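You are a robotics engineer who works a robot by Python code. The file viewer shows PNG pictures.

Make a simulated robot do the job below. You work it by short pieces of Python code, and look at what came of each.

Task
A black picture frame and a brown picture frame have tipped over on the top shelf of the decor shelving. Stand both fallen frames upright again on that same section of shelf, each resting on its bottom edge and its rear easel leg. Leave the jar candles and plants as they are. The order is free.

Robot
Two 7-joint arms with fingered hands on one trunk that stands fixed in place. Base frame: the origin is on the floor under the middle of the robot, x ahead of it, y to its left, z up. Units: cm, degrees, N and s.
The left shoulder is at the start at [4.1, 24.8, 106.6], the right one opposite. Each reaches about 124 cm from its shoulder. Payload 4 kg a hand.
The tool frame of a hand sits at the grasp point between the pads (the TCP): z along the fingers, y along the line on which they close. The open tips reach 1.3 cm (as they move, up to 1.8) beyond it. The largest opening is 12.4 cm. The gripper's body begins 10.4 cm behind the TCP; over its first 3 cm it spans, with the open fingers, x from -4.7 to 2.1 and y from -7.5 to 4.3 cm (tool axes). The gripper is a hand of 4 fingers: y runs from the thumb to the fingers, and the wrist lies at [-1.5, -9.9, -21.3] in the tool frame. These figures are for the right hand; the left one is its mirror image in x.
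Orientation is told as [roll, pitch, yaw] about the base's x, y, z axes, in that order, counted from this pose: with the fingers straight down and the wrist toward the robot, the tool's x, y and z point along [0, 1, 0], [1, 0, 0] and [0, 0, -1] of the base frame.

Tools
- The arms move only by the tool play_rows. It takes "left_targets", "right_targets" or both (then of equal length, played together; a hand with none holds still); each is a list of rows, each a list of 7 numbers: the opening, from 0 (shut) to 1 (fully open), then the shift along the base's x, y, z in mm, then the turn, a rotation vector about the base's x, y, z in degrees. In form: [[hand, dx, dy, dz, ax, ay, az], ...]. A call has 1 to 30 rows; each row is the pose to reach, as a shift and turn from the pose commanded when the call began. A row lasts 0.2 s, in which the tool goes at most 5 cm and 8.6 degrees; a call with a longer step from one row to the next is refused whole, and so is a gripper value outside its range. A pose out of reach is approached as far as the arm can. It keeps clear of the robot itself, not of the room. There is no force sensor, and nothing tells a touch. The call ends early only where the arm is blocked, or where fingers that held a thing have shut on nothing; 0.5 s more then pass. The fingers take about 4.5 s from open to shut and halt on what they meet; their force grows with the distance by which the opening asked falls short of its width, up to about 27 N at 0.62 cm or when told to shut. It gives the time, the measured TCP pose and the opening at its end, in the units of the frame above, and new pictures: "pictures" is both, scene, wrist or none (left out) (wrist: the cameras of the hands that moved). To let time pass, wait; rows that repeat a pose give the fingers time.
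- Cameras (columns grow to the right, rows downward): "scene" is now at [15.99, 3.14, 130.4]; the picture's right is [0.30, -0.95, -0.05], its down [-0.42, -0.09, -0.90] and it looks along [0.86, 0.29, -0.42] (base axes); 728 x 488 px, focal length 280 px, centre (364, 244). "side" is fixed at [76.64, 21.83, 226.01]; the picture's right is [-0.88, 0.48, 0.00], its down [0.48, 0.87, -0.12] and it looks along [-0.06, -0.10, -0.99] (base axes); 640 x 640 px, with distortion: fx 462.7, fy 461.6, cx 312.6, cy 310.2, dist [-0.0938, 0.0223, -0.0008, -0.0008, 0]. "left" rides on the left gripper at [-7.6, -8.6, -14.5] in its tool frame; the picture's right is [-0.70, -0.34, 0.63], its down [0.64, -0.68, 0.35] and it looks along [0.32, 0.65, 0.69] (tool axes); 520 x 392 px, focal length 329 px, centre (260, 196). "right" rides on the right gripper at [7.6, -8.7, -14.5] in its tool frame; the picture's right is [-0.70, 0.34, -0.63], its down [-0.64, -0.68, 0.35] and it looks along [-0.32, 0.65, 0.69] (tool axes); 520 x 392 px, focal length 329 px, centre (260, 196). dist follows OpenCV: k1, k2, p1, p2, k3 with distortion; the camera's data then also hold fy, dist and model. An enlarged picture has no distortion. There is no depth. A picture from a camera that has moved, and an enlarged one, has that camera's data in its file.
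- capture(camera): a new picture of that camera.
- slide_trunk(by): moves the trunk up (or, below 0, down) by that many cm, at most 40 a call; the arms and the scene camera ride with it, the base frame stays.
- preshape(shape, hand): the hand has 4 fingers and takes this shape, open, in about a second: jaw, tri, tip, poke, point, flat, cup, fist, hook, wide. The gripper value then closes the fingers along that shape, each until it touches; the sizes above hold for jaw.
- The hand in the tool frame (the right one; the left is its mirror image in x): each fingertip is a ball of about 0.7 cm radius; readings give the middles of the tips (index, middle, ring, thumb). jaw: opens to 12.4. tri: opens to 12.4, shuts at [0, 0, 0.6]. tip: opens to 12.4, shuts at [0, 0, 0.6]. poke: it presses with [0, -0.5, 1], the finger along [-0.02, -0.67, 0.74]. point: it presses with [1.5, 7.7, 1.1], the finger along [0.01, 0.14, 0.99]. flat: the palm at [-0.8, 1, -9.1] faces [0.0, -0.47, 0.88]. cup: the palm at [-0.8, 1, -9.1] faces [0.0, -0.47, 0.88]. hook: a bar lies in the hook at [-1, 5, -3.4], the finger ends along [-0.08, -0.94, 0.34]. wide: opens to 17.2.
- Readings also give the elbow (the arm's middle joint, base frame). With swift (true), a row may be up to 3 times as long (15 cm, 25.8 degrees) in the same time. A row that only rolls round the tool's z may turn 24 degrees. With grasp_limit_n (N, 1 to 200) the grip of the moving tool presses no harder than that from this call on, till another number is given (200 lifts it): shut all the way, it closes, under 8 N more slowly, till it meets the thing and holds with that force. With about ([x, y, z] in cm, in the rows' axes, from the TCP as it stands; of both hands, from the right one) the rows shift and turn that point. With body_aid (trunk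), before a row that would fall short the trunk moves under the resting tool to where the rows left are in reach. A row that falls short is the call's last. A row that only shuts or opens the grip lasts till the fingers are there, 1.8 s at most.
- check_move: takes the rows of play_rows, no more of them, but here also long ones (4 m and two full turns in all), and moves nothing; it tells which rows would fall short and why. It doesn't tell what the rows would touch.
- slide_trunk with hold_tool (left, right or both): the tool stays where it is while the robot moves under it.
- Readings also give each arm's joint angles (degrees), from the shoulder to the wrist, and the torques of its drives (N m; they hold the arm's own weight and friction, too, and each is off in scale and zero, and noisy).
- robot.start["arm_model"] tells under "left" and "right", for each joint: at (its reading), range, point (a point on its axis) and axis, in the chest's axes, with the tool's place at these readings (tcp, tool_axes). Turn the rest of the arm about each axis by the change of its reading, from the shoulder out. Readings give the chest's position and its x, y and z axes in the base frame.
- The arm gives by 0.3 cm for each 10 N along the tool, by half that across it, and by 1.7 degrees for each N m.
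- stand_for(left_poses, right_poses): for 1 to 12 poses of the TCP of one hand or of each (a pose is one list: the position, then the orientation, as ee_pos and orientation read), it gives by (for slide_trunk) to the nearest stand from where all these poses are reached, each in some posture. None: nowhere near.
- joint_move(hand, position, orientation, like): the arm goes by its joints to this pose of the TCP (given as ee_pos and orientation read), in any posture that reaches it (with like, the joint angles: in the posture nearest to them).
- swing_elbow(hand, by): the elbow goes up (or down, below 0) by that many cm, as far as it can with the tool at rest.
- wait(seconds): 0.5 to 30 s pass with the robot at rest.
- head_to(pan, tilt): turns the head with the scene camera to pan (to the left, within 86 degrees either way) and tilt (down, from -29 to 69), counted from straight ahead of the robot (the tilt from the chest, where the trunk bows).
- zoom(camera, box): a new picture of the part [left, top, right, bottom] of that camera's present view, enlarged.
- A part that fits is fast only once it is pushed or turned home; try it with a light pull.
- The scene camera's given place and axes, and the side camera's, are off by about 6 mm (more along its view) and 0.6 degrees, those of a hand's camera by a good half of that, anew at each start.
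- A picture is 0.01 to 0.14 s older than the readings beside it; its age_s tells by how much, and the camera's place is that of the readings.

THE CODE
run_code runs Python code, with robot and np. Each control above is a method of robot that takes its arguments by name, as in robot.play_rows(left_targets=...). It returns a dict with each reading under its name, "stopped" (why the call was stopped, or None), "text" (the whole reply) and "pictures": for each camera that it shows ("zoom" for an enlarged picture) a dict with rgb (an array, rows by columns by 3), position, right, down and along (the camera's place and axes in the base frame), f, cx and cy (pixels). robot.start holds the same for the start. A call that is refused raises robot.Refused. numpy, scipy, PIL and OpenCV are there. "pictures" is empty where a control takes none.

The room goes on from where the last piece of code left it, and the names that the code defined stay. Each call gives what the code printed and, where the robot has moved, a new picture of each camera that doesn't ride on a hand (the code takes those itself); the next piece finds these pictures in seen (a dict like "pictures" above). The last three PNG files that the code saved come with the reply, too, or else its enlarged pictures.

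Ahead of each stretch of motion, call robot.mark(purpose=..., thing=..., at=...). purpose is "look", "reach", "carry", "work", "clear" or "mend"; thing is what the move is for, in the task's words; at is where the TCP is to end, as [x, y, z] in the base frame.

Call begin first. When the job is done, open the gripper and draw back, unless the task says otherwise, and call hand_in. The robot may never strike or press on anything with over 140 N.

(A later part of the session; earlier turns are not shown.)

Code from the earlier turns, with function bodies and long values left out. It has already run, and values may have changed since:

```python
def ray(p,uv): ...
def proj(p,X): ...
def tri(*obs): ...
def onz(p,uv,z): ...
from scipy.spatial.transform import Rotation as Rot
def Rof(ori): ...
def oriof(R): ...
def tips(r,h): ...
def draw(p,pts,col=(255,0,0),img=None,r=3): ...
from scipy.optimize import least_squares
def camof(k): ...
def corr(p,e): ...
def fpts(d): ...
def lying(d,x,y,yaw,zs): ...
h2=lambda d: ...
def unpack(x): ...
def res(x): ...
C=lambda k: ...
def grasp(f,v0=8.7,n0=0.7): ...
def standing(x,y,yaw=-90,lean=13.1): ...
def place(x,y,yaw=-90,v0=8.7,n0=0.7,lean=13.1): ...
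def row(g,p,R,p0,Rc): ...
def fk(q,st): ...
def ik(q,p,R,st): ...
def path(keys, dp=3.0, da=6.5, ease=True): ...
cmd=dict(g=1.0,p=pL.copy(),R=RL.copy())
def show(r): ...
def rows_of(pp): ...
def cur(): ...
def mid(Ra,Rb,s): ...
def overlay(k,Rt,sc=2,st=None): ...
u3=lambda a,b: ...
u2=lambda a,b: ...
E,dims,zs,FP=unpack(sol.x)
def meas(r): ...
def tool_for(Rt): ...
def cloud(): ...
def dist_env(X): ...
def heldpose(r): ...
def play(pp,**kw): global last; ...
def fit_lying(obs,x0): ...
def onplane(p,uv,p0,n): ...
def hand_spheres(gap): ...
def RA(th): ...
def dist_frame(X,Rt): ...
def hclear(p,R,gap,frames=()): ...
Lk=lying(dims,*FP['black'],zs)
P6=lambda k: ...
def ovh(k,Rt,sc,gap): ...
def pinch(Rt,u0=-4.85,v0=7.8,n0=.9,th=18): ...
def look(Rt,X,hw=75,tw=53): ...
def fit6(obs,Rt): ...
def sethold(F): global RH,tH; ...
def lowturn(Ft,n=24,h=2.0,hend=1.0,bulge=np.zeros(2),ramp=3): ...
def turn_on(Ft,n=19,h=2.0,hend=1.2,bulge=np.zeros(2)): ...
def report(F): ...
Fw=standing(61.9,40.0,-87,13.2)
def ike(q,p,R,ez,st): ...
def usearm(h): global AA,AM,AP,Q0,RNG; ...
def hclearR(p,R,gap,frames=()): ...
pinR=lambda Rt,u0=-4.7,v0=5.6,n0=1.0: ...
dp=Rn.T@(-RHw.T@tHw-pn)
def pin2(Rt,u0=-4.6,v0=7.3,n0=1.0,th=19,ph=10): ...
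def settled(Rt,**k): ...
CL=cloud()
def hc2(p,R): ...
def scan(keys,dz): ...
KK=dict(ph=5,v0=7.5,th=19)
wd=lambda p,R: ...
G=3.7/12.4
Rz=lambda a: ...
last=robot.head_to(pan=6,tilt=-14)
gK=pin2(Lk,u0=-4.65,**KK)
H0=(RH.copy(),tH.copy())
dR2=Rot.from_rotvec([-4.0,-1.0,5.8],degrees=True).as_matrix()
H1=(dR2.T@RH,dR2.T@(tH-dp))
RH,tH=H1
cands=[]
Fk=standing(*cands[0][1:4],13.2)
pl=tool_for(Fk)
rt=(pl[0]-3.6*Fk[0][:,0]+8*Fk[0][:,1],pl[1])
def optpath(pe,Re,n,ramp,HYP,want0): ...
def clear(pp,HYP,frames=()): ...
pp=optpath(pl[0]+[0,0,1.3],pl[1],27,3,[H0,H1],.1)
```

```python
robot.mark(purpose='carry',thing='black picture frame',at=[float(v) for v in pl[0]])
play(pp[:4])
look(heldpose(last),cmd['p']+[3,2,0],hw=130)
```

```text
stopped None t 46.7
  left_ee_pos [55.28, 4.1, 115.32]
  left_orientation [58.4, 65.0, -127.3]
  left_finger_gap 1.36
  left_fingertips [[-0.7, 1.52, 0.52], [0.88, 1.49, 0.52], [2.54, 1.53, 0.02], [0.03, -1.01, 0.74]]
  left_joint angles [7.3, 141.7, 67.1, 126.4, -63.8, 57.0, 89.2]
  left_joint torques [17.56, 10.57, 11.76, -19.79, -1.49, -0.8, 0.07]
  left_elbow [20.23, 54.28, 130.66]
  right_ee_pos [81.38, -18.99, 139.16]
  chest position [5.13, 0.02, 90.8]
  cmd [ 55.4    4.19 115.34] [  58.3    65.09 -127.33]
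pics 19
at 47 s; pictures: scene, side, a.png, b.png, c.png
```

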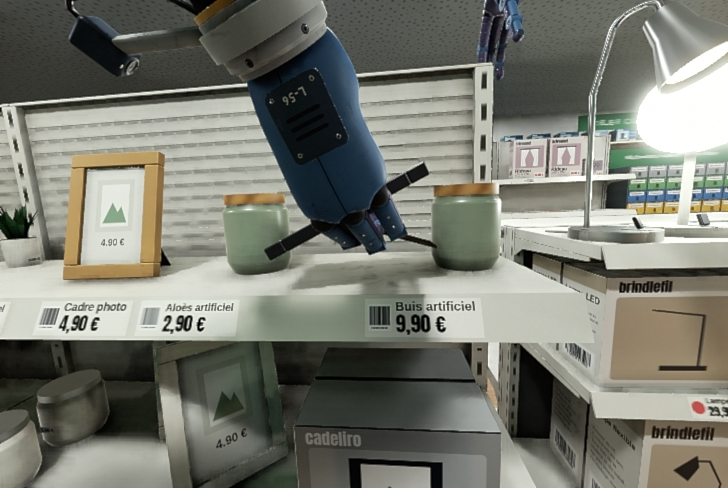

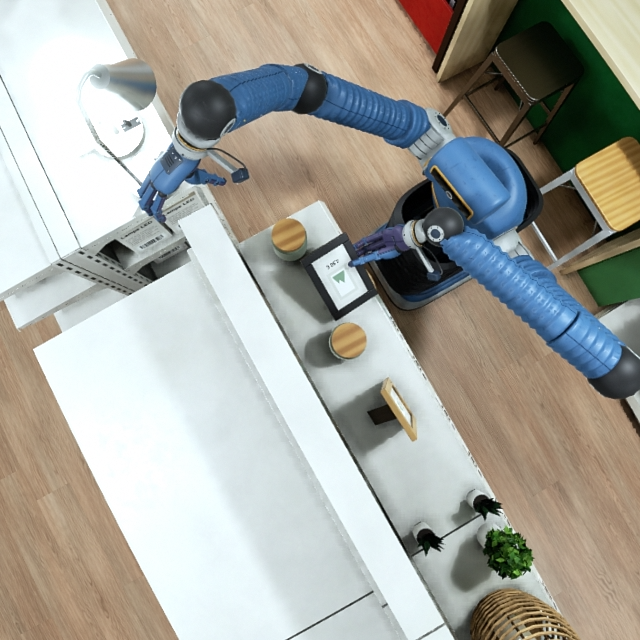

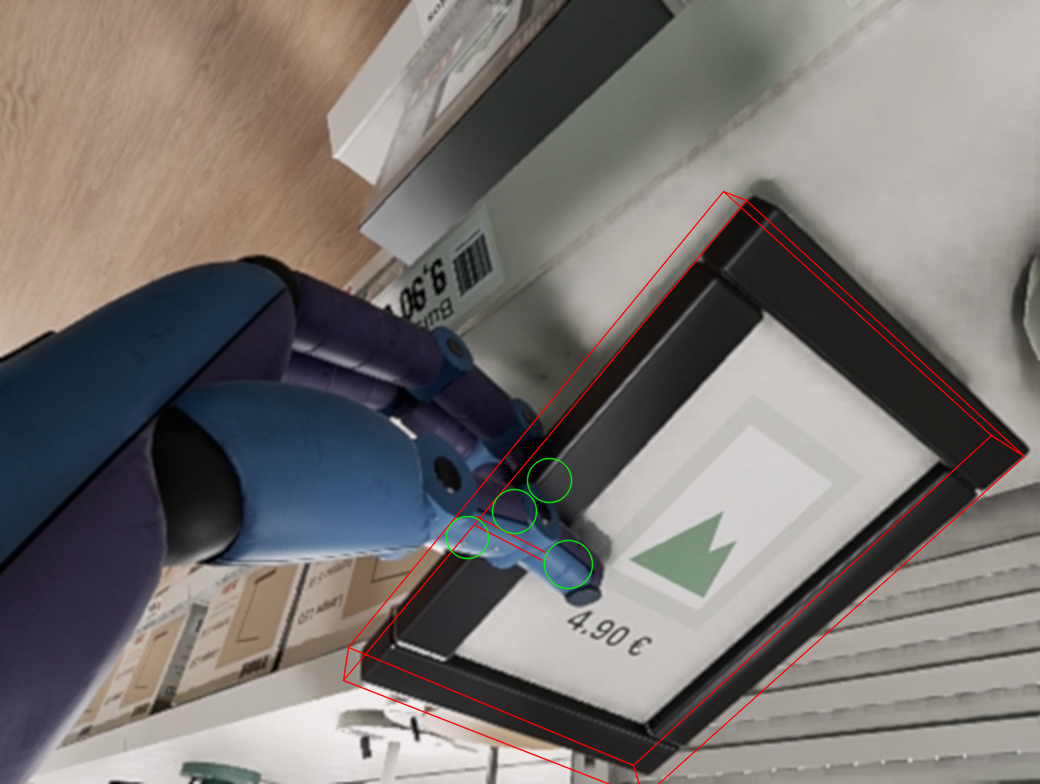

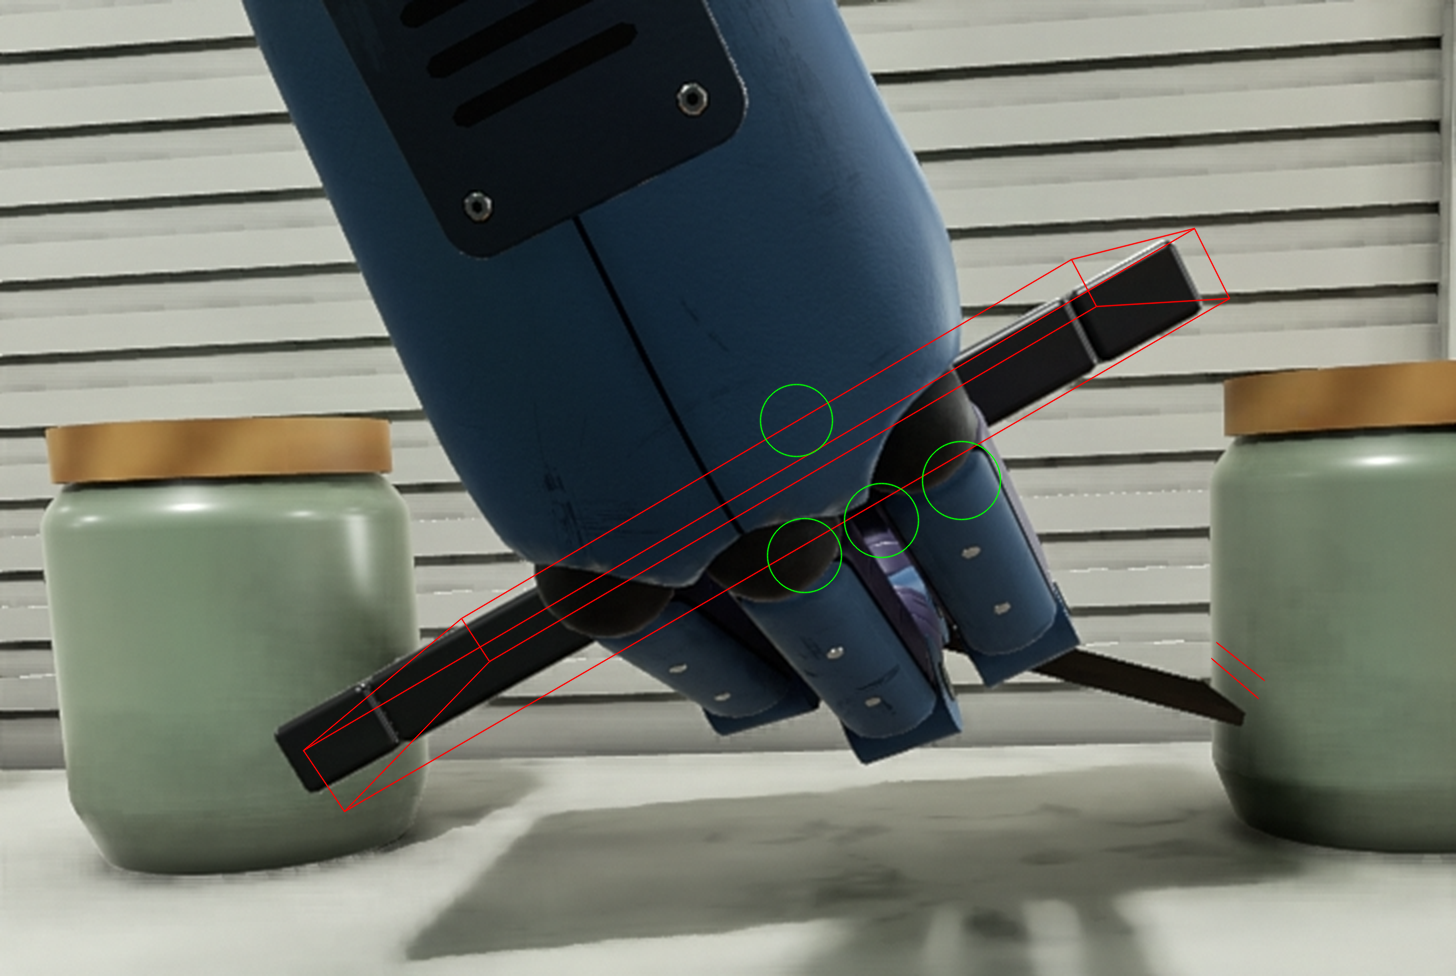

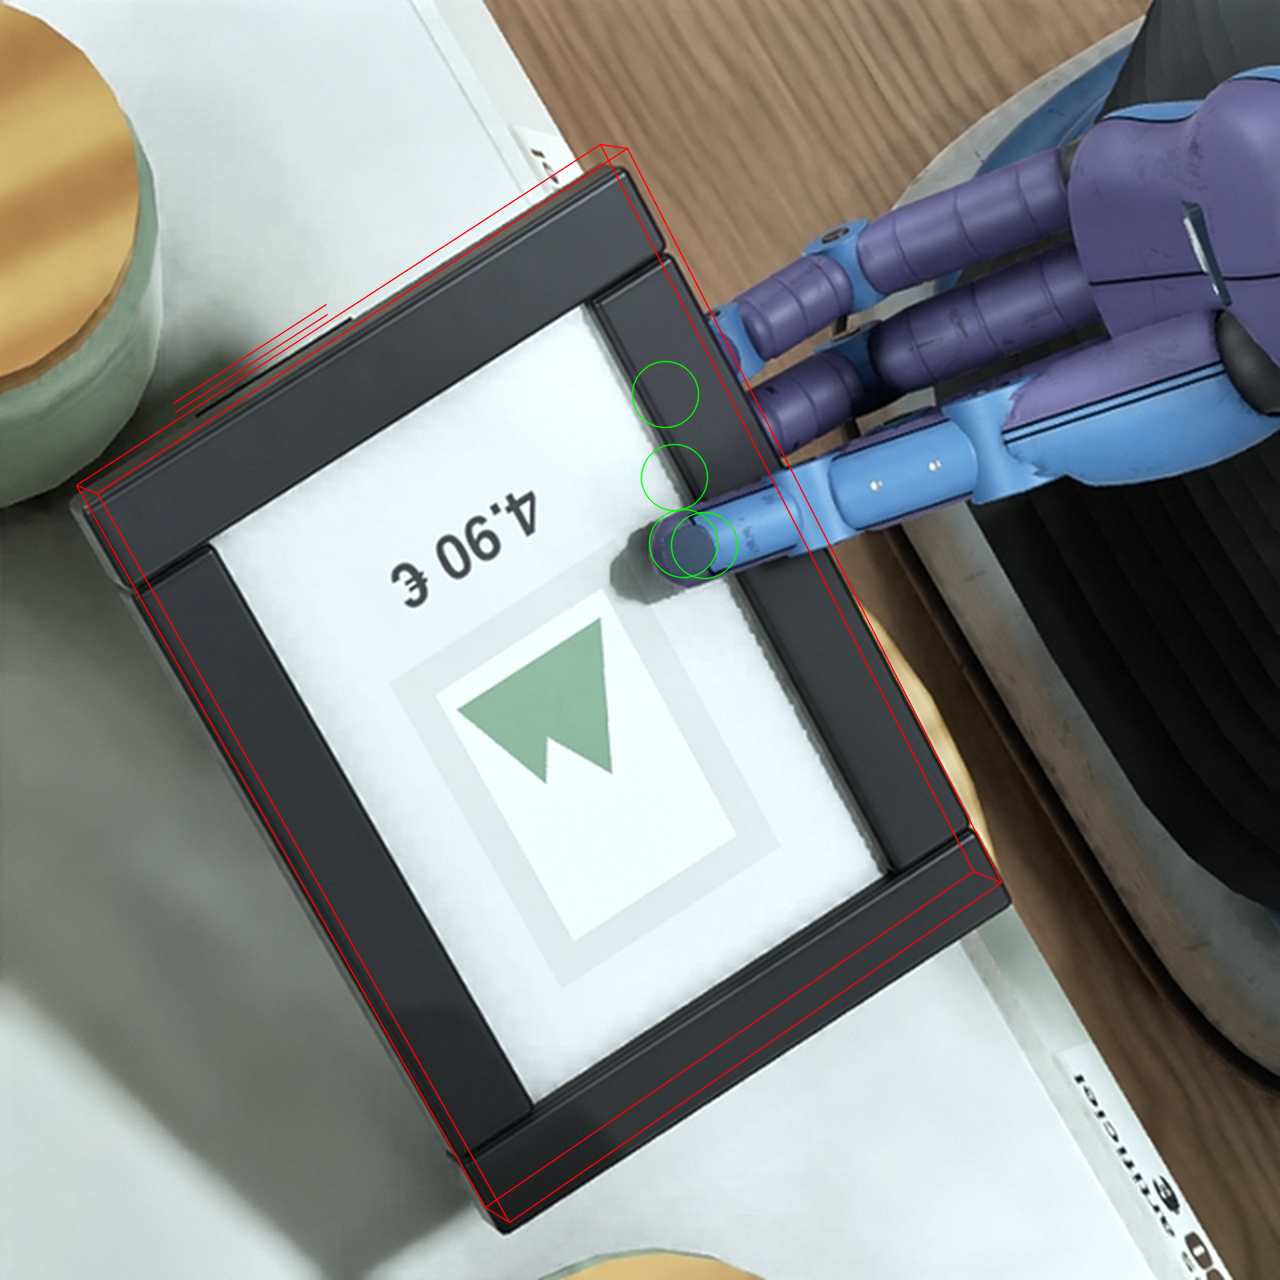

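```python
F=fit6([('s19',dict(bnF=(1170,239),bnB=(1204,310),tnF=(272,736),tnB=(311,794),lnU=(1245,712),lfU=(1205,680))),('t19',dict(bnF=(624,166),bfF=(85,512),tnF=(1013,904),tfF=(503,1236),lnU=(350,317),lfU=(196,413)))],heldpose(last))
sethold(F);H0=(RH.copy(),tH.copy())
D=RH@Rot.from_rotvec([-1.3,-1.1,-3.0],degrees=True).as_matrix()@RH.T;H1=(D@RH,D@tH+[.25,0,0]);RH,tH=H1
Fk=standing(60.3,2.8,-61,13.2);pl=tool_for(Fk);rt=(pl[0]-3.6*Fk[0][:,0]+8*Fk[0][:,1],pl[1])
def optpath2(pe,Re,n,HYP):
    w=np.ones(n);w[:2]=[.35,.7];w[-3:]=[.75,.5,.2];S_=np.minimum(np.cumsum(w)/w.sum(),1)
    Rs=[mid(cmd['R'],Re,s) for s in S_];pa=cmd['p']
    Xs=[np.vstack([(CL@h[0].T+h[1])@R.T for h in HYP]) for R in Rs]
    wc=np.interp(np.arange(n),[0,5,n-4,n-1],[1.1,2.7,2.7,1.8]);ws=np.interp(np.arange(n),[0,n-5,n-1],[3,3,1])
    def f(x):
        P=np.vstack([x.reshape(-1,3),pe]);A=np.vstack([pa,pa,P,pe]);r=list((np.diff(A,2,axis=0)*3).ravel())+list((np.diff(A,axis=0)*.8).ravel())
        for i in range(n):
            d=dist_env(Xs[i]+P[i]);com=Rs[i]@(HYP[0][0]@[0,8.8,.4]+HYP[0][1])+P[i]
            r+=[4*max(0,wc[i]-d[k].min()) for k in('c0','c1')]+[3*max(0,ws[i]-(Xs[i][:,2].min()+P[i][2]-zs)),3*max(0,59-com[0]),3*max(0,40-wd(P[i],Rs[i]))]
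        return r
    x0=np.array([pa+(pe-pa)*s+[-2*np.sin(np.pi*s),np.sin(np.pi*s),4*np.sin(np.pi*s)] for s in np.arange(1,n)/n])
    P=np.vstack([least_squares(f,x0.ravel(),max_nfev=30).x.reshape(-1,3),pe])
    return [(0,p,R) for p,R in zip(P,Rs)]
pp=optpath2(pl[0]+[0,0,1.3],pl[1],22,[H0,H1]);clear(pp,[H0,H1],[Fw])
mc=min(min(v.min() for v in dist_env(np.vstack([(CL@h[0].T+h[1])@R.T+p for h in(H0,H1)])).values()) for g,p,R in pp)
ck=robot.check_move(left_targets=rows_of(pp+[(0,*pl),(0,*rt)]));print(mc,ck['text'])
if ck['text'].startswith('every') and mc>.7:
    play(pp);look(heldpose(last),heldpose(last)[1]+[2,0,8],hw=145)
```

```text
rms 0.032 turn (frame axes) [1.62 4.18 0.23] shift [ 0.17  0.18 -0.6 ]
[ 55.    4.1 115.6] {'shelf': 3.6, 'wall': 11.8, 'c0': 1.0, 'c1': 1.0} hand 5.5 com [ 59.9   5.  114.8] wd 51.6
[ 54.6   3.9 115.9] {'shelf': 3.6, 'wall': 11.9, 'c0': 1.3, 'c1': 1.3} hand 5.8 com [ 59.5   4.7 115.4] wd 51.4
[ 54.2   3.8 116.4] {'shelf': 3.6, 'wall': 11.8, 'c0': 1.7, 'c1': 1.7} hand 6.1 com [ 59.1   4.5 116.2] wd 51.1
[ 54.    3.8 116.9] {'shelf': 3.6, 'wall': 11.7, 'c0': 2.0, 'c1': 2.0} hand 6.3 com [ 59.    4.3 117. ] wd 50.9
[ 54.    4.1 117.4] {'shelf': 3.7, 'wall': 11.4, 'c0': 2.4, 'c1': 2.4} hand 6.5 com [ 58.9   4.4 117.8] wd 50.6
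[ 54.    4.5 117.9] {'shelf': 3.9, 'wall': 11.2, 'c0': 2.7, 'c1': 2.9} hand 6.7 com [ 58.9   4.6 118.5] wd 50.2
[ 54.    5.  118.4] {'shelf': 4.0, 'wall': 11.0, 'c0': 2.8, 'c1': 3.8} hand 6.9 com [ 58.9   4.9 119.2] wd 49.7
[ 54.    5.6 118.7] {'shelf': 4.1, 'wall': 10.9, 'c0': 2.9, 'c1': 4.8} hand 7.1 com [ 58.9   5.2 119.7] wd 49.1
[ 54.1   6.2 119. ] {'shelf': 4.1, 'wall': 10.8, 'c0': 2.8, 'c1': 5.7} hand 7.3 com [ 58.9   5.5 120.2] wd 48.4
[ 54.1   6.7 119.3] {'shelf': 4.1, 'wall': 10.8, 'c0': 2.7, 'c1': 6.4} hand 7.2 com [ 58.9   5.8 120.6] wd 47.6
[ 54.2   7.3 119.4] {'shelf': 4.1, 'wall': 10.9, 'c0': 2.7, 'c1': 7.2} hand 7.1 com [ 58.9   6.1 120.8] wd 46.8
[ 54.4   7.7 119.4] {'shelf': 4.1, 'wall': 11.0, 'c0': 2.7, 'c1': 7.8} hand 7.0 com [ 58.9   6.2 120.9] wd 46.0
[ 54.7   8.  119.3] {'shelf': 4.0, 'wall': 11.0, 'c0': 2.7, 'c1': 8.1} hand 6.8 com [ 59.1   6.3 120.9] wd 45.2
[ 55.    8.3 119.1] {'shelf': 3.8, 'wall': 11.1, 'c0': 2.8, 'c1': 8.3} hand 6.6 com [ 59.3   6.2 120.7] wd 44.3
[ 55.4   8.4 118.8] {'shelf': 3.7, 'wall': 11.1, 'c0': 2.8, 'c1': 8.3} hand 6.5 com [ 59.5   6.  120.4] wd 43.6
[ 55.9   8.5 118.4] {'shelf': 3.4, 'wall': 11.2, 'c0': 2.8, 'c1': 7.9} hand 6.3 com [ 59.8   5.8 120. ] wd 42.8
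[ 56.3   8.4 118. ] {'shelf': 3.2, 'wall': 11.3, 'c0': 2.8, 'c1': 7.3} hand 6.0 com [ 60.1   5.5 119.5] wd 42.1
[ 56.8   8.4 117.4] {'shelf': 2.9, 'wall': 11.4, 'c0': 2.7, 'c1': 6.8} hand 5.2 com [ 60.4   5.2 118.8] wd 41.4
[ 57.3   8.2 116.7] {'shelf': 2.5, 'wall': 11.1, 'c0': 2.6, 'c1': 6.5} hand 4.6 com [ 60.7   4.8 118. ] wd 40.7
[ 57.8   7.9 115.9] {'shelf': 2.0, 'wall': 10.4, 'c0': 2.4, 'c1': 6.5} hand 4.1 com [ 61.1   4.3 117.1] wd 40.3
[ 58.3   7.5 115.3] {'shelf': 1.6, 'wall': 9.8, 'c0': 2.1, 'c1': 6.7} hand 3.8 com [ 61.5   3.9 116.4] wd 40.0
[ 58.6   7.3 114.9] {'shelf': 1.3, 'wall': 9.5, 'c0': 1.8, 'c1': 6.9} hand 3.7 com [ 61.7   3.6 115.9] wd 40.0
1.0122022579843888 every row is in reach
left fingertips at the last pose, as now bent (base frame): [[59.8, 12.2, 121.8], [59.6, 12.1, 120.3], [59.1, 12.5, 118.6], [58.2, 10.2, 121.4]]
stopped None t 51.6
  left_ee_pos [58.55, 7.52, 114.86]
  left_orientation [-84.7, 6.2, 48.6]
  left_finger_gap 1.37
  left_fingertips [[-0.7, 1.52, 0.52], [0.98, 1.47, 0.36], [2.5, 1.55, 0.11], [0.11, -1.03, 0.74]]
  left_joint angles [10.0, 137.8, 54.4, 141.9, -124.9, 65.4, 18.4]
  left_joint torques [18.16, 13.22, 13.17, -17.8, -2.1, -0.22, 0.3]
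  left_elbow [18.41, 57.88, 128.89]
  right_ee_pos [81.31, -18.86, 139.3]
  chest position [5.21, 0.02, 90.75]
  cmd [ 58.57   7.3  114.87] [-84.74   5.96  48.63]
pics 20
at 52 s; pictures: scene, side, a.png, b.png, c.png
```

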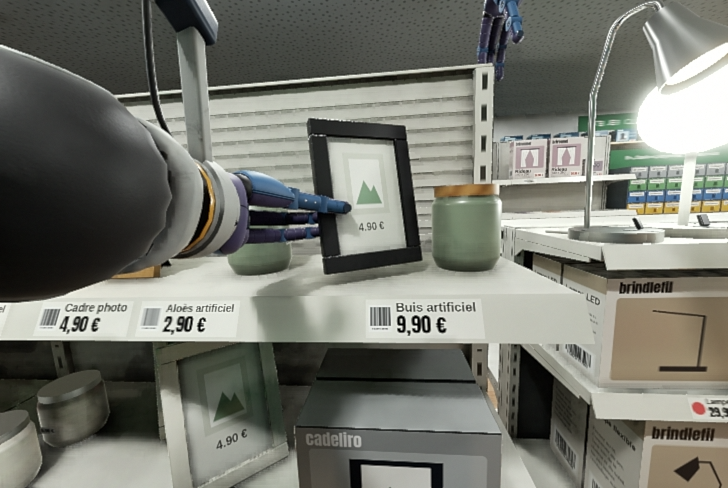

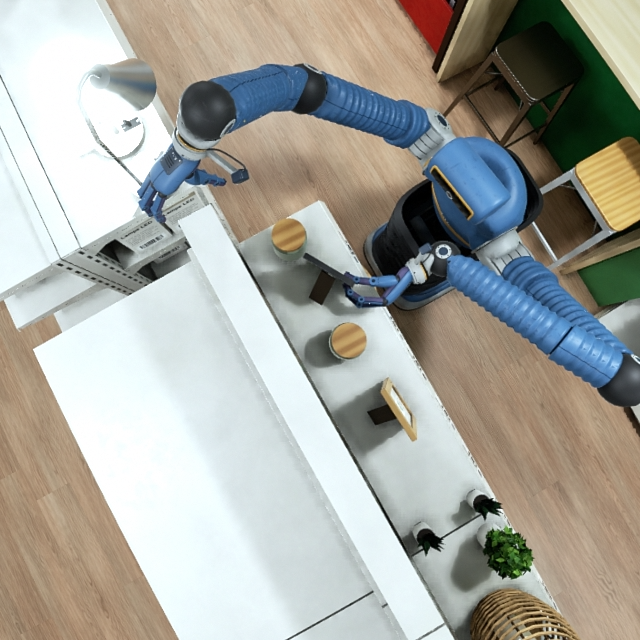

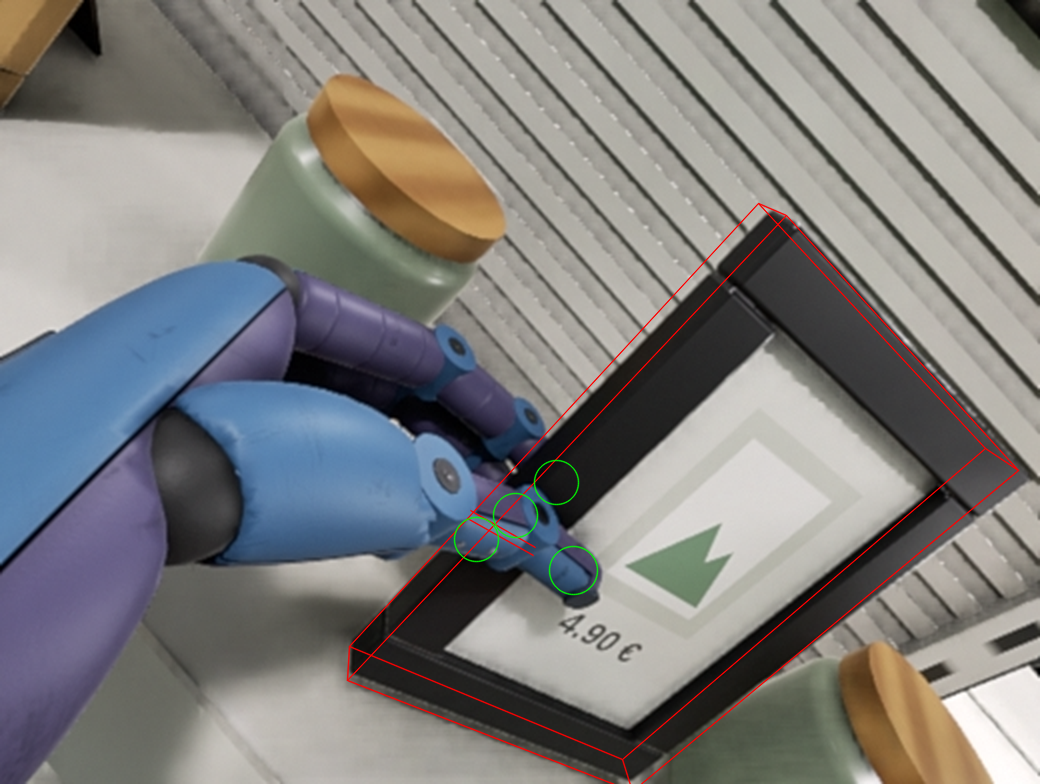

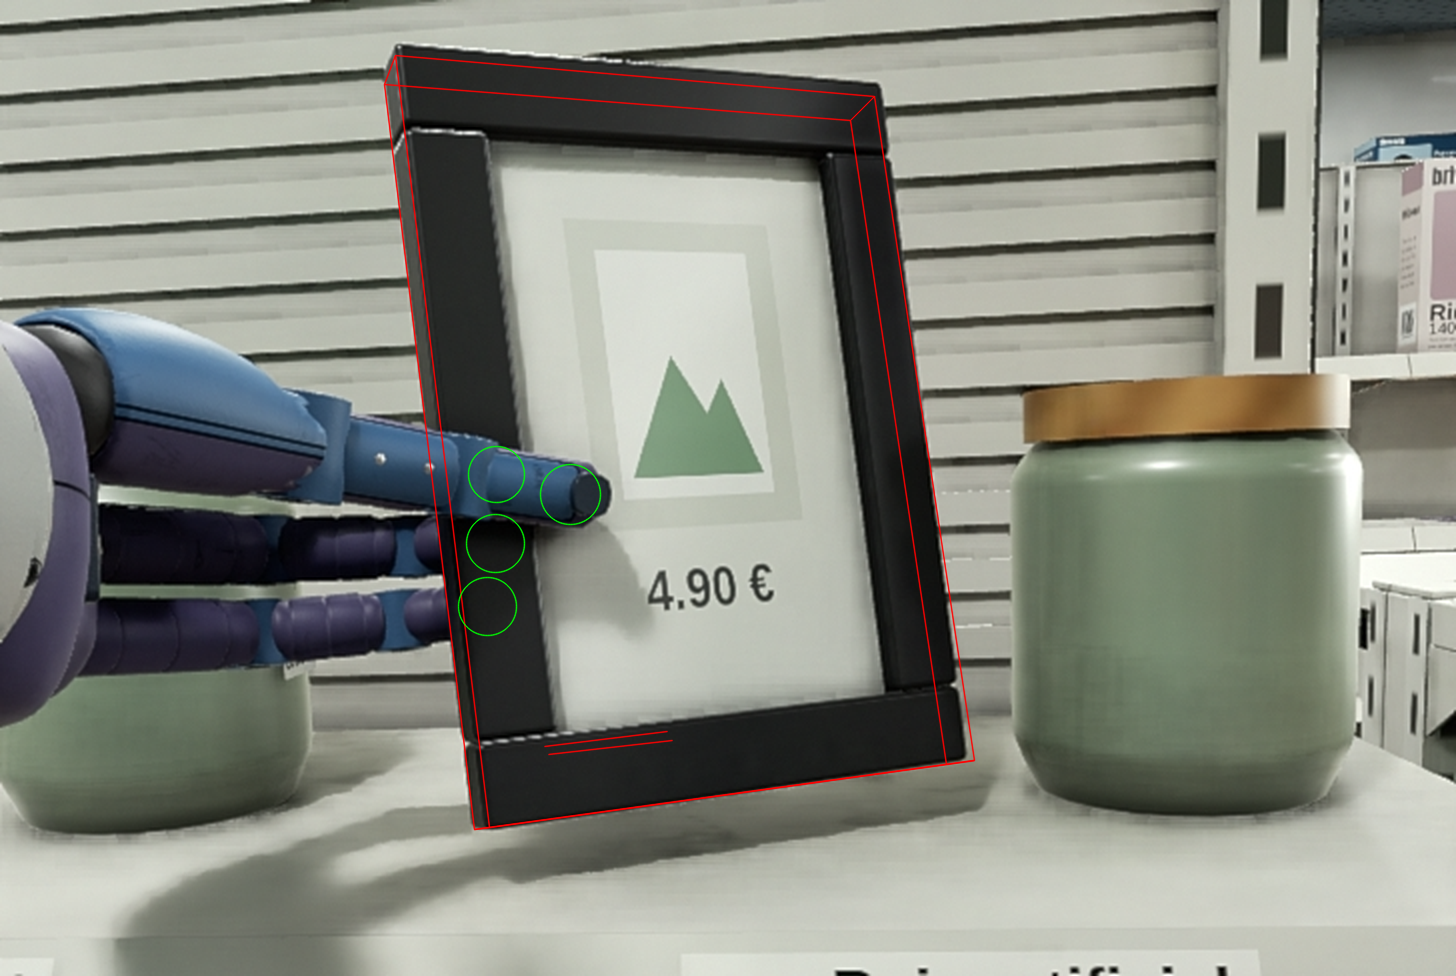

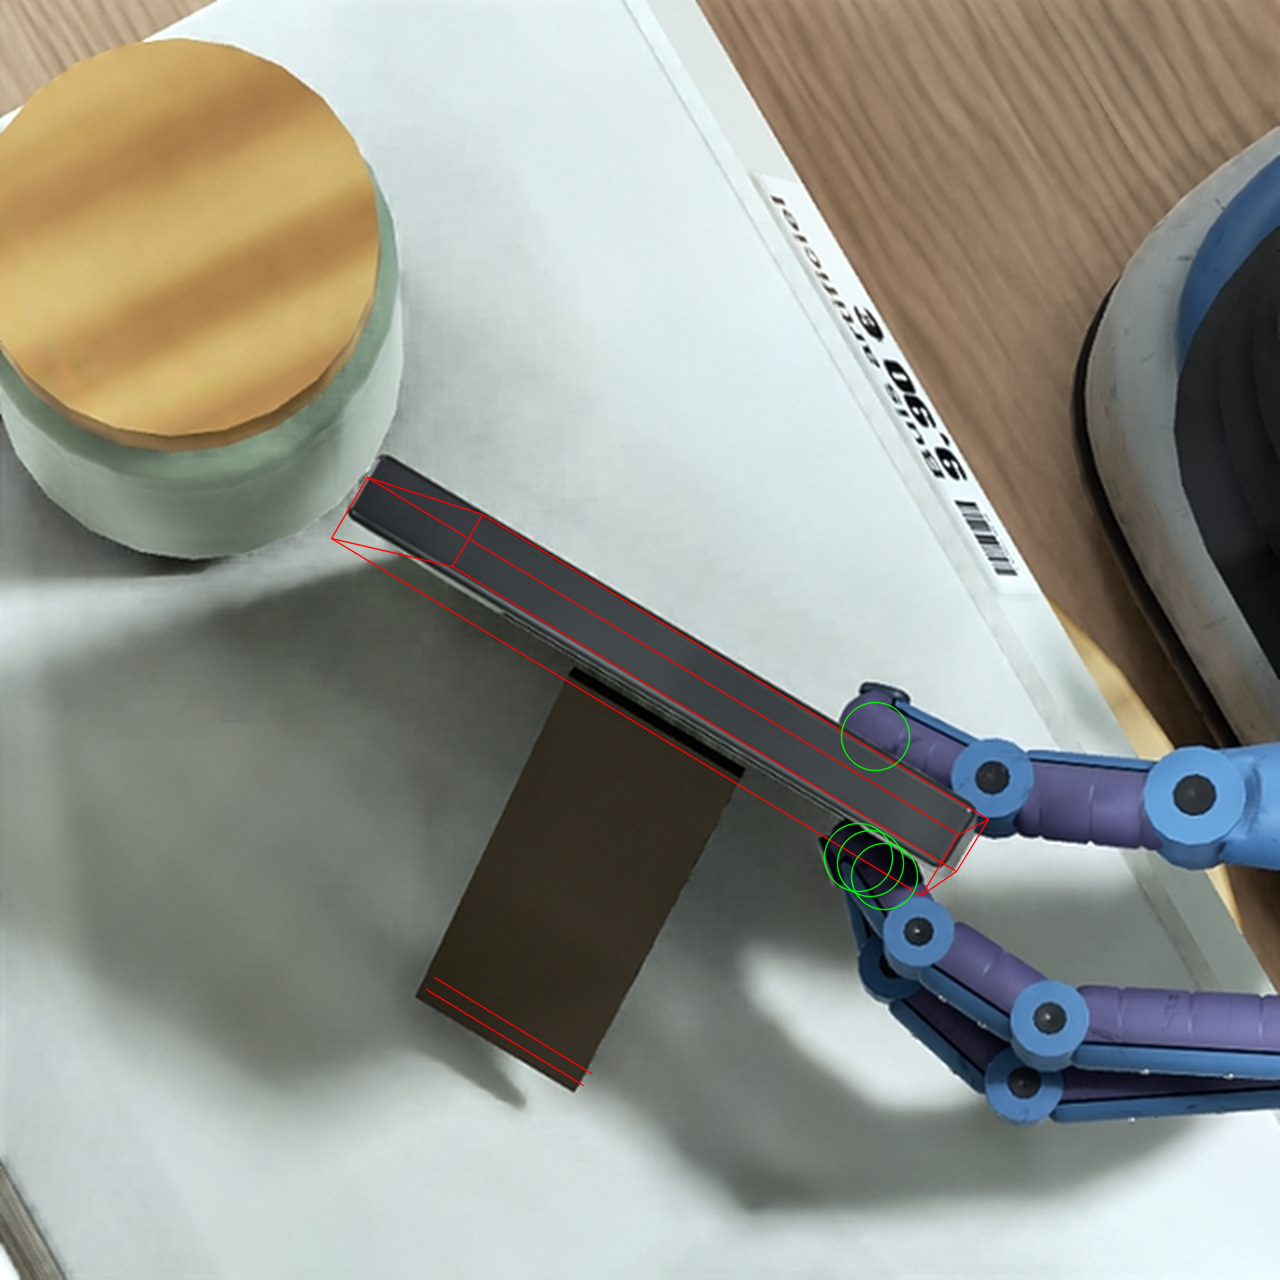

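```python
F=fit6([('s20',dict(tnF=(398,43),tfF=(880,85),bnF=(488,829),bfF=(968,759))),('t20',dict(tfF=(381,453),tfB=(346,514),tnF=(977,808),tnB=(942,869),lfL=(414,996),lnL=(574,1092)))],heldpose(last))
sethold(F);report(F)
Fk=standing(60.5,3.0,-62,13.2);pe,Re=tool_for(Fk);pm,Rm=meas(last)
pe=pe+(cmd['p']-pm)+[0,0,-.14];Re=Re@Rm.T@cmd['R']
pp=[(0,cmd['p']+(pe-cmd['p'])*a,mid(cmd['R'],Re,b)) for a,b in((.25,.35),(.6,.75),(.87,1),(1,1))]
ck=robot.check_move(left_targets=rows_of(pp));print(pe,wd(pe,Re),ck['text'])
if ck['text'].startswith('every'):
    play(pp);look(Fk,Fk[1]+[2,0,8],hw=145)
```

```text
rms 0.029 turn (frame axes) [2.8  0.2  0.43] shift [0.33 0.09 0.  ]
{'bnB': 1.25, 'bfB': 1.34, 'lnU': 1.62, 'lfU': 1.64, 'tnF': 19.1, 'tfF': 19.19} origin [ 60.58   3.09 107.29] lean 10.6 roll 0.4 yaw -60.7
[ 58.92   7.36 113.44] 39.8583974613361 every row is in reach
left fingertips at the last pose, as now bent (base frame): [[60.3, 8.2, 113.8], [60.0, 8.2, 112.3], [59.5, 8.4, 110.7], [58.7, 6.2, 113.4]]
stopped None t 52.6
  left_ee_pos [58.98, 7.58, 113.42]
  left_orientation [-83.5, 8.2, 47.7]
  left_finger_gap 1.38
  left_fingertips [[-0.7, 1.52, 0.52], [0.98, 1.47, 0.36], [2.5, 1.55, 0.11], [-0.05, -1.06, 0.79]]
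  left_joint angles [9.0, 137.1, 53.9, 141.9, -124.2, 63.7, 17.9]
  left_joint torques [13.71, 13.98, 9.44, -14.39, -1.07, -0.19, 0.15]
  left_elbow [19.37, 58.13, 128.13]
  right_ee_pos [81.29, -18.88, 139.31]
  chest position [5.18, 0.01, 90.77]
  cmd [ 58.92   7.36 113.44] [-83.48   8.24  47.52]
pics 21
at 53 s; pictures: scene, side, a.png, b.png, c.png
```

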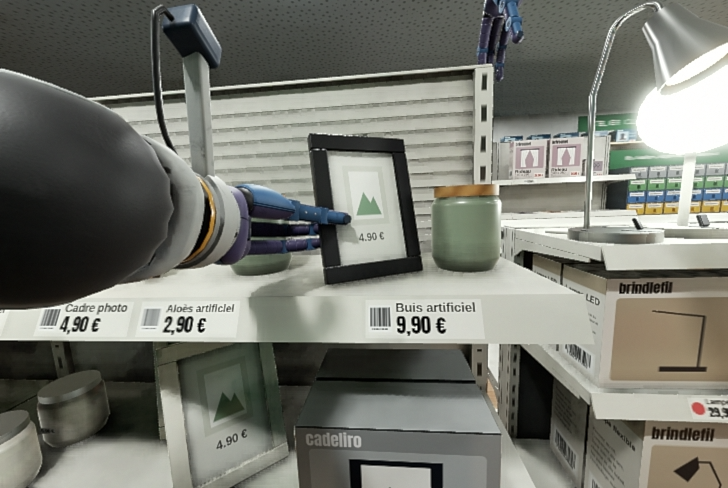

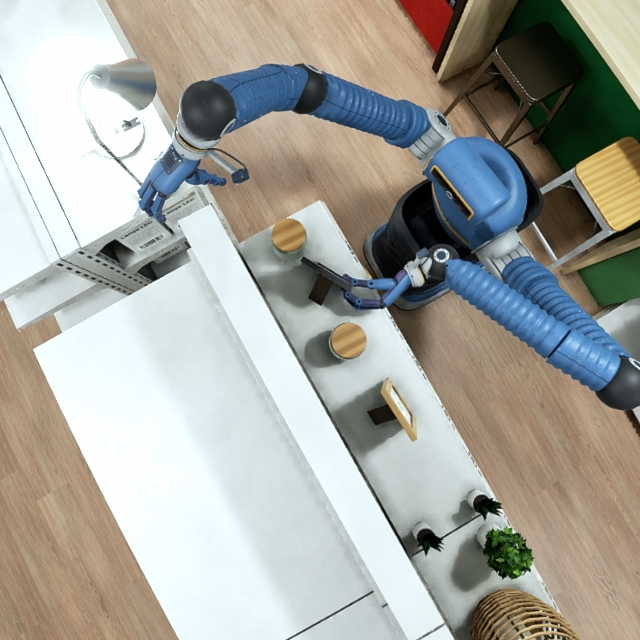

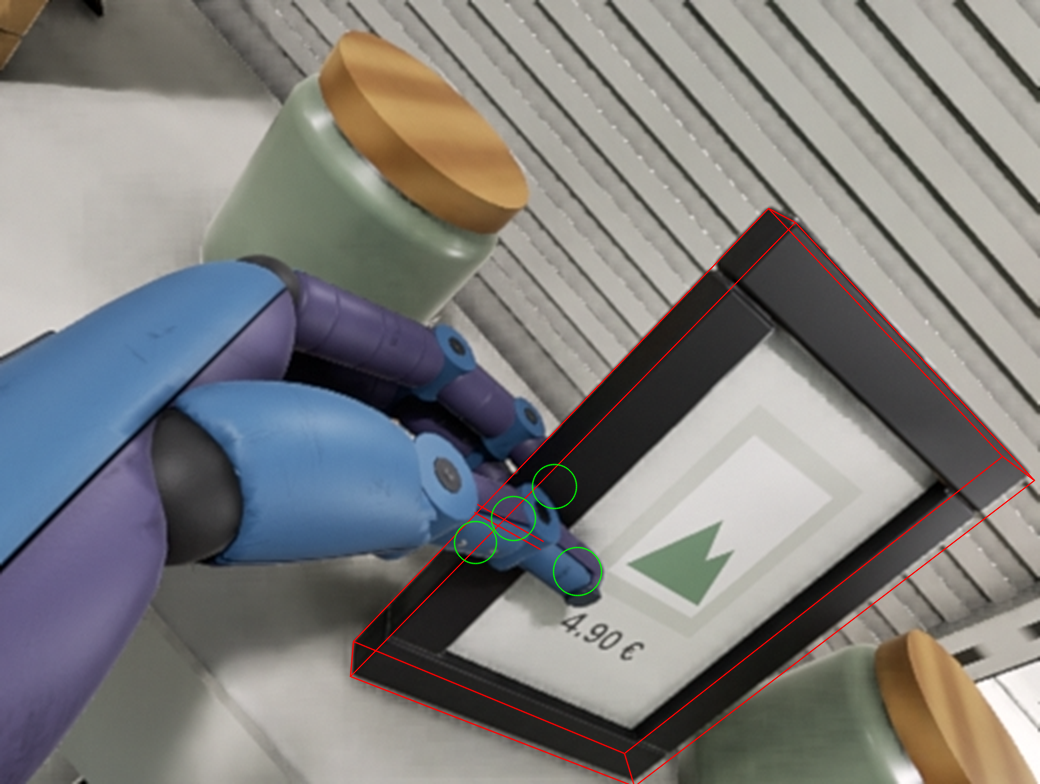

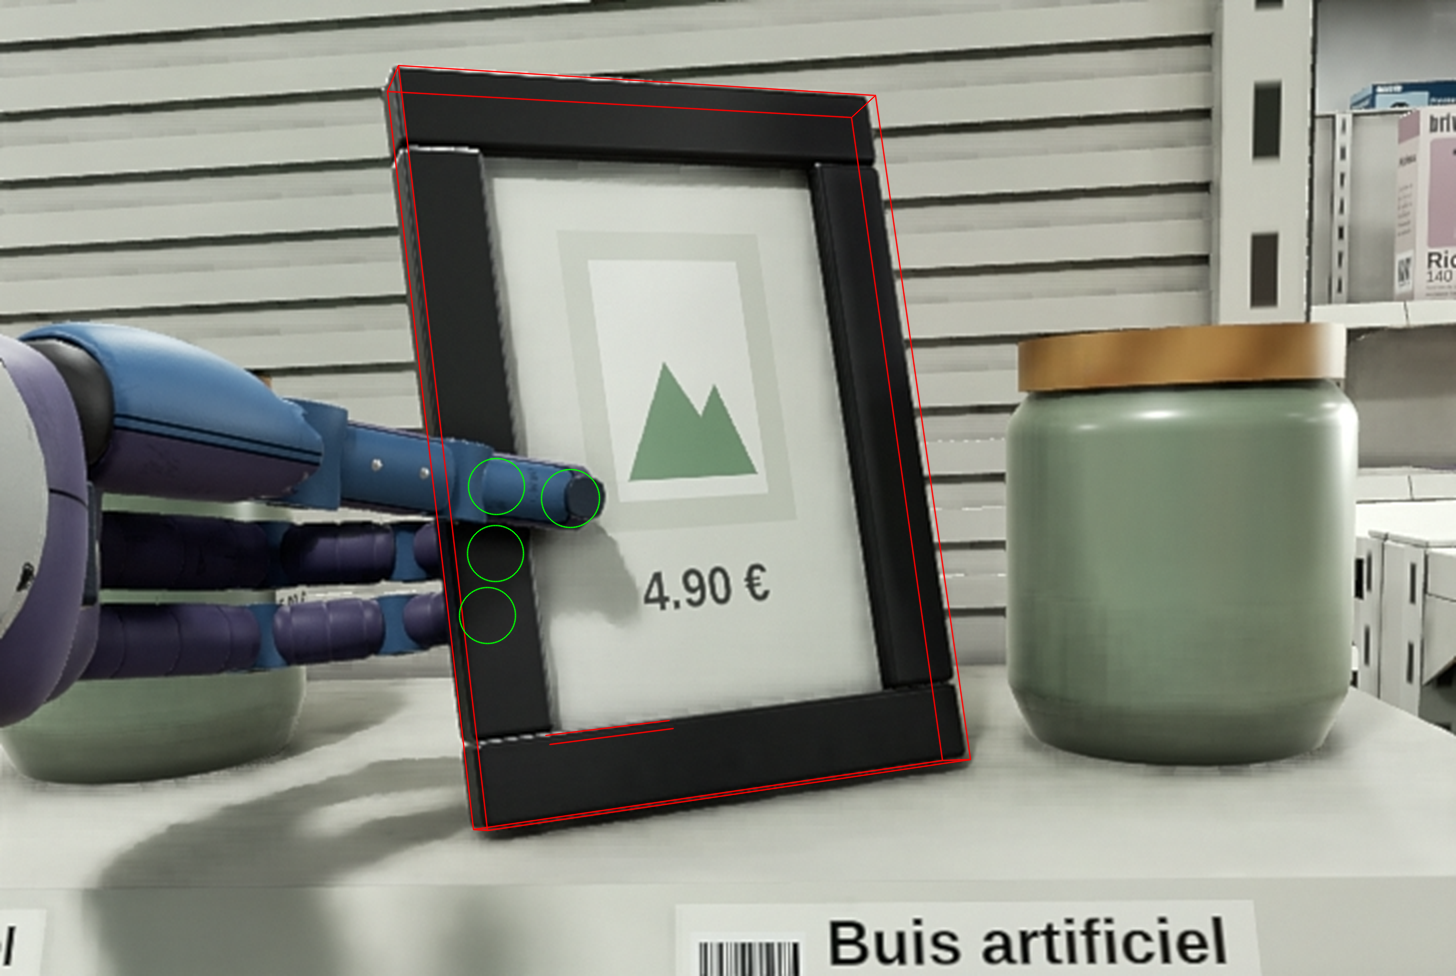

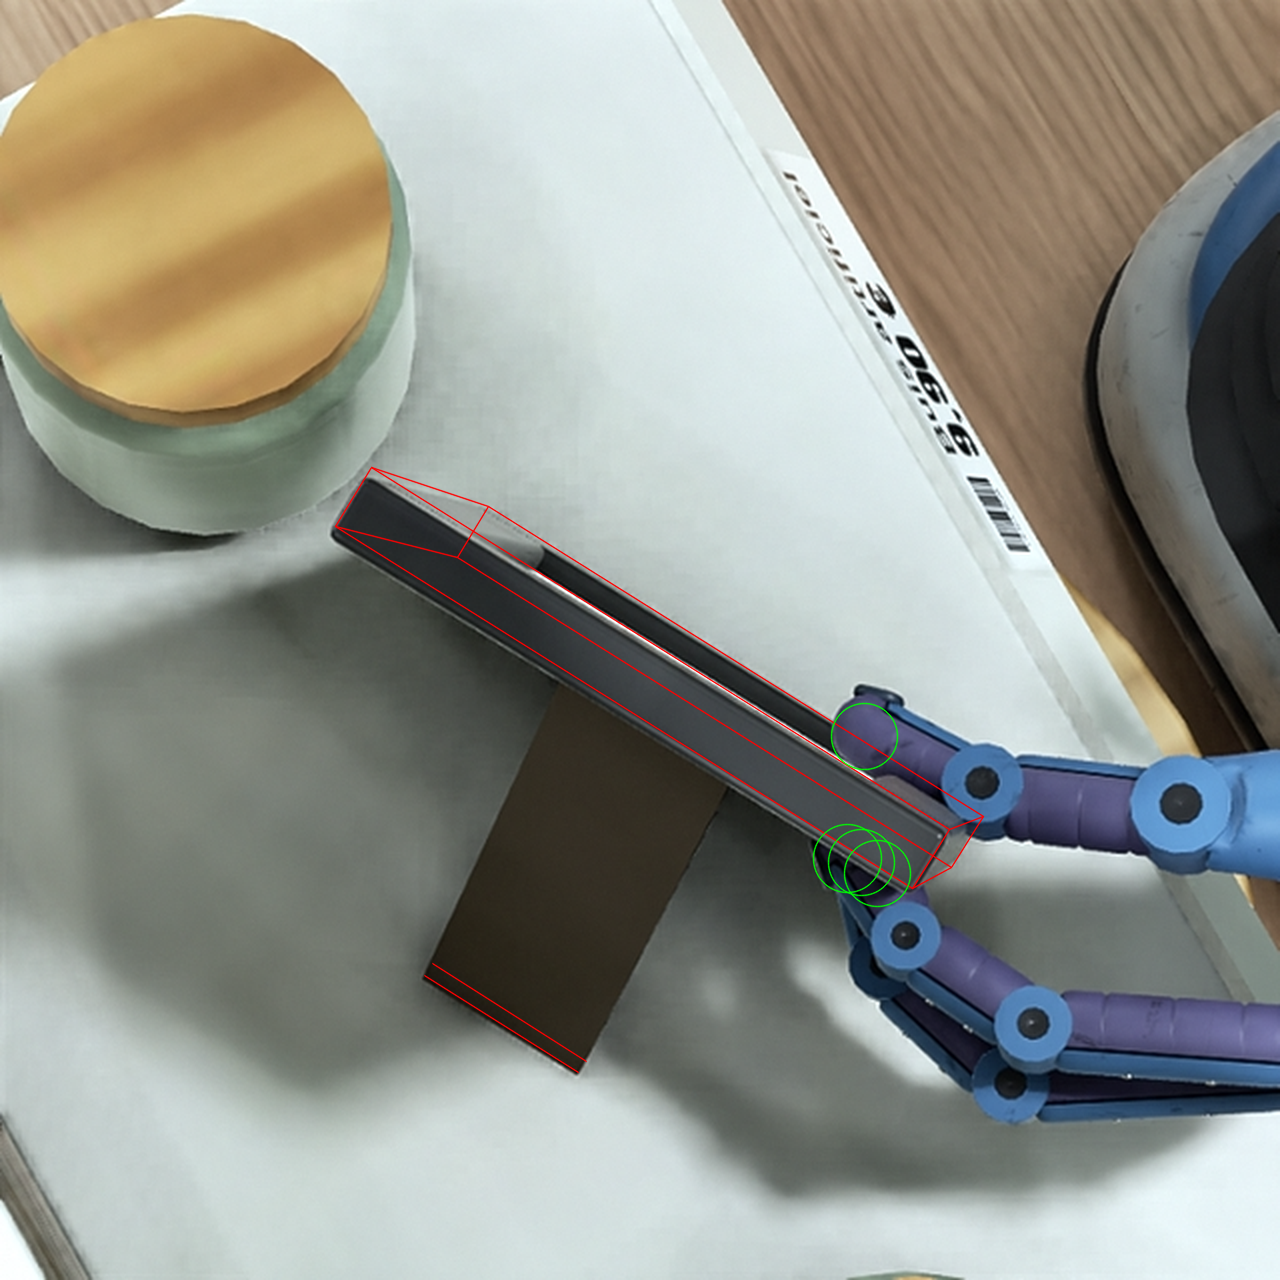

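```python
G=3.9/12.4;p0,R0_=cmd['p'].copy(),cmd['R'].copy();uK,vK,nK=Fk[0].T
ret=path([(G,p0,R0_),(G,p0-2.3*uK+3.6*vK+.25*nK,R0_),(G,p0-4.8*uK+7.5*vK+.35*nK,R0_),(G,[53.5,15,127],R0_),(.6,[48,17,134],R0_)],dp=2.4)
ok=True
for g,p,R in ret:
    c=hclear(p,R,g*12.4,[Fk,Fw]);print(p.round(1),c,wd(p,R).round(1));ok&=c['c1']>1.2 and c['f0']>.4
ck=robot.check_move(left_targets=rows_of(ret));print(ck['text'])
if ok and ck['text'].startswith('every'):
    robot.mark(purpose='clear',thing='black picture frame',at=[float(v) for v in ret[-1][1]])
    play([(G,p0,R0_)]+ret);look(Fk,Fk[1]+[2,0,8],hw=145)
```

```text
[ 58.8   7.9 114.2] {'shelf': 3.7, 'wall': 16.6, 'c0': 11.7, 'c1': 2.3, 'f0': 0.7, 'f1': 17.3} 40.1
[ 58.5   8.8 115.7] {'shelf': 5.3, 'wall': 16.8, 'c0': 12.6, 'c1': 1.9, 'f0': 0.6, 'f1': 16.6} 40.8
[ 58.3  10.1 117.6] {'shelf': 7.2, 'wall': 17.1, 'c0': 13.9, 'c1': 1.5, 'f0': 1.0, 'f1': 15.6} 41.7
[ 58.1  11.4 119.5] {'shelf': 9.1, 'wall': 17.3, 'c0': 15.4, 'c1': 1.5, 'f0': 1.6, 'f1': 14.6} 42.7
[ 57.7  12.5 121.4] {'shelf': 10.9, 'wall': 17.7, 'c0': 16.9, 'c1': 2.3, 'f0': 2.3, 'f1': 13.8} 43.8
[ 56.7  13.4 123.2] {'shelf': 12.7, 'wall': 18.7, 'c0': 18.7, 'c1': 3.8, 'f0': 3.8, 'f1': 13.5} 44.5
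[ 55.3  14.2 124.9] {'shelf': 14.4, 'wall': 20.1, 'c0': 20.6, 'c1': 5.9, 'f0': 5.5, 'f1': 13.8} 45.0
[ 53.8  14.9 126.6] {'shelf': 16.2, 'wall': 21.6, 'c0': 22.5, 'c1': 8.1, 'f0': 7.0, 'f1': 14.4} 45.6
[ 52.5  15.5 128.4] {'shelf': 17.9, 'wall': 22.7, 'c0': 24.3, 'c1': 10.0, 'f0': 8.7, 'f1': 14.9} 46.5
[ 51.1  16.  130.1] {'shelf': 19.7, 'wall': 23.7, 'c0': 26.2, 'c1': 12.1, 'f0': 10.6, 'f1': 15.8} 47.4
[ 49.7  16.5 131.9] {'shelf': 21.6, 'wall': 24.8, 'c0': 28.2, 'c1': 14.2, 'f0': 12.5, 'f1': 17.0} 48.4
[ 48.6  16.9 133.3] {'shelf': 23.2, 'wall': 25.7, 'c0': 29.7, 'c1': 15.9, 'f0': 14.0, 'f1': 18.2} 49.2
[ 48.  17. 134.] {'shelf': 23.9, 'wall': 26.2, 'c0': 30.5, 'c1': 16.8, 'f0': 14.7, 'f1': 18.8} 49.7
every row is in reach
left fingertips at the last pose, as now bent (base frame): [[49.4, 17.8, 134.4], [49.1, 17.8, 132.8], [48.6, 18.0, 131.3], [47.8, 15.8, 134.0]]
stopped None t 57.5
  left_ee_pos [47.9, 17.21, 134.06]
  left_orientation [-83.6, 8.3, 47.7]
  left_finger_gap 7.38
  left_fingertips [[-0.78, 4.43, 0.56], [0.93, 4.46, 0.49], [2.61, 4.51, -0.07], [-0.03, -4.58, 0.51]]
  left_joint angles [29.8, 125.0, 57.5, 128.7, -90.5, 64.5, -18.0]
  left_joint torques [4.96, 22.49, 7.44, -18.2, -1.61, -0.79, 0.21]
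  left_elbow [5.6, 65.51, 122.0]
  right_ee_pos [81.31, -18.83, 139.3]
  chest position [5.14, 0.25, 90.77]
  cmd [ 48.  17. 134.] [-83.48   8.24  47.52]
pics 22
at 58 s; pictures: scene, side, a.png, b.png, c.png
```

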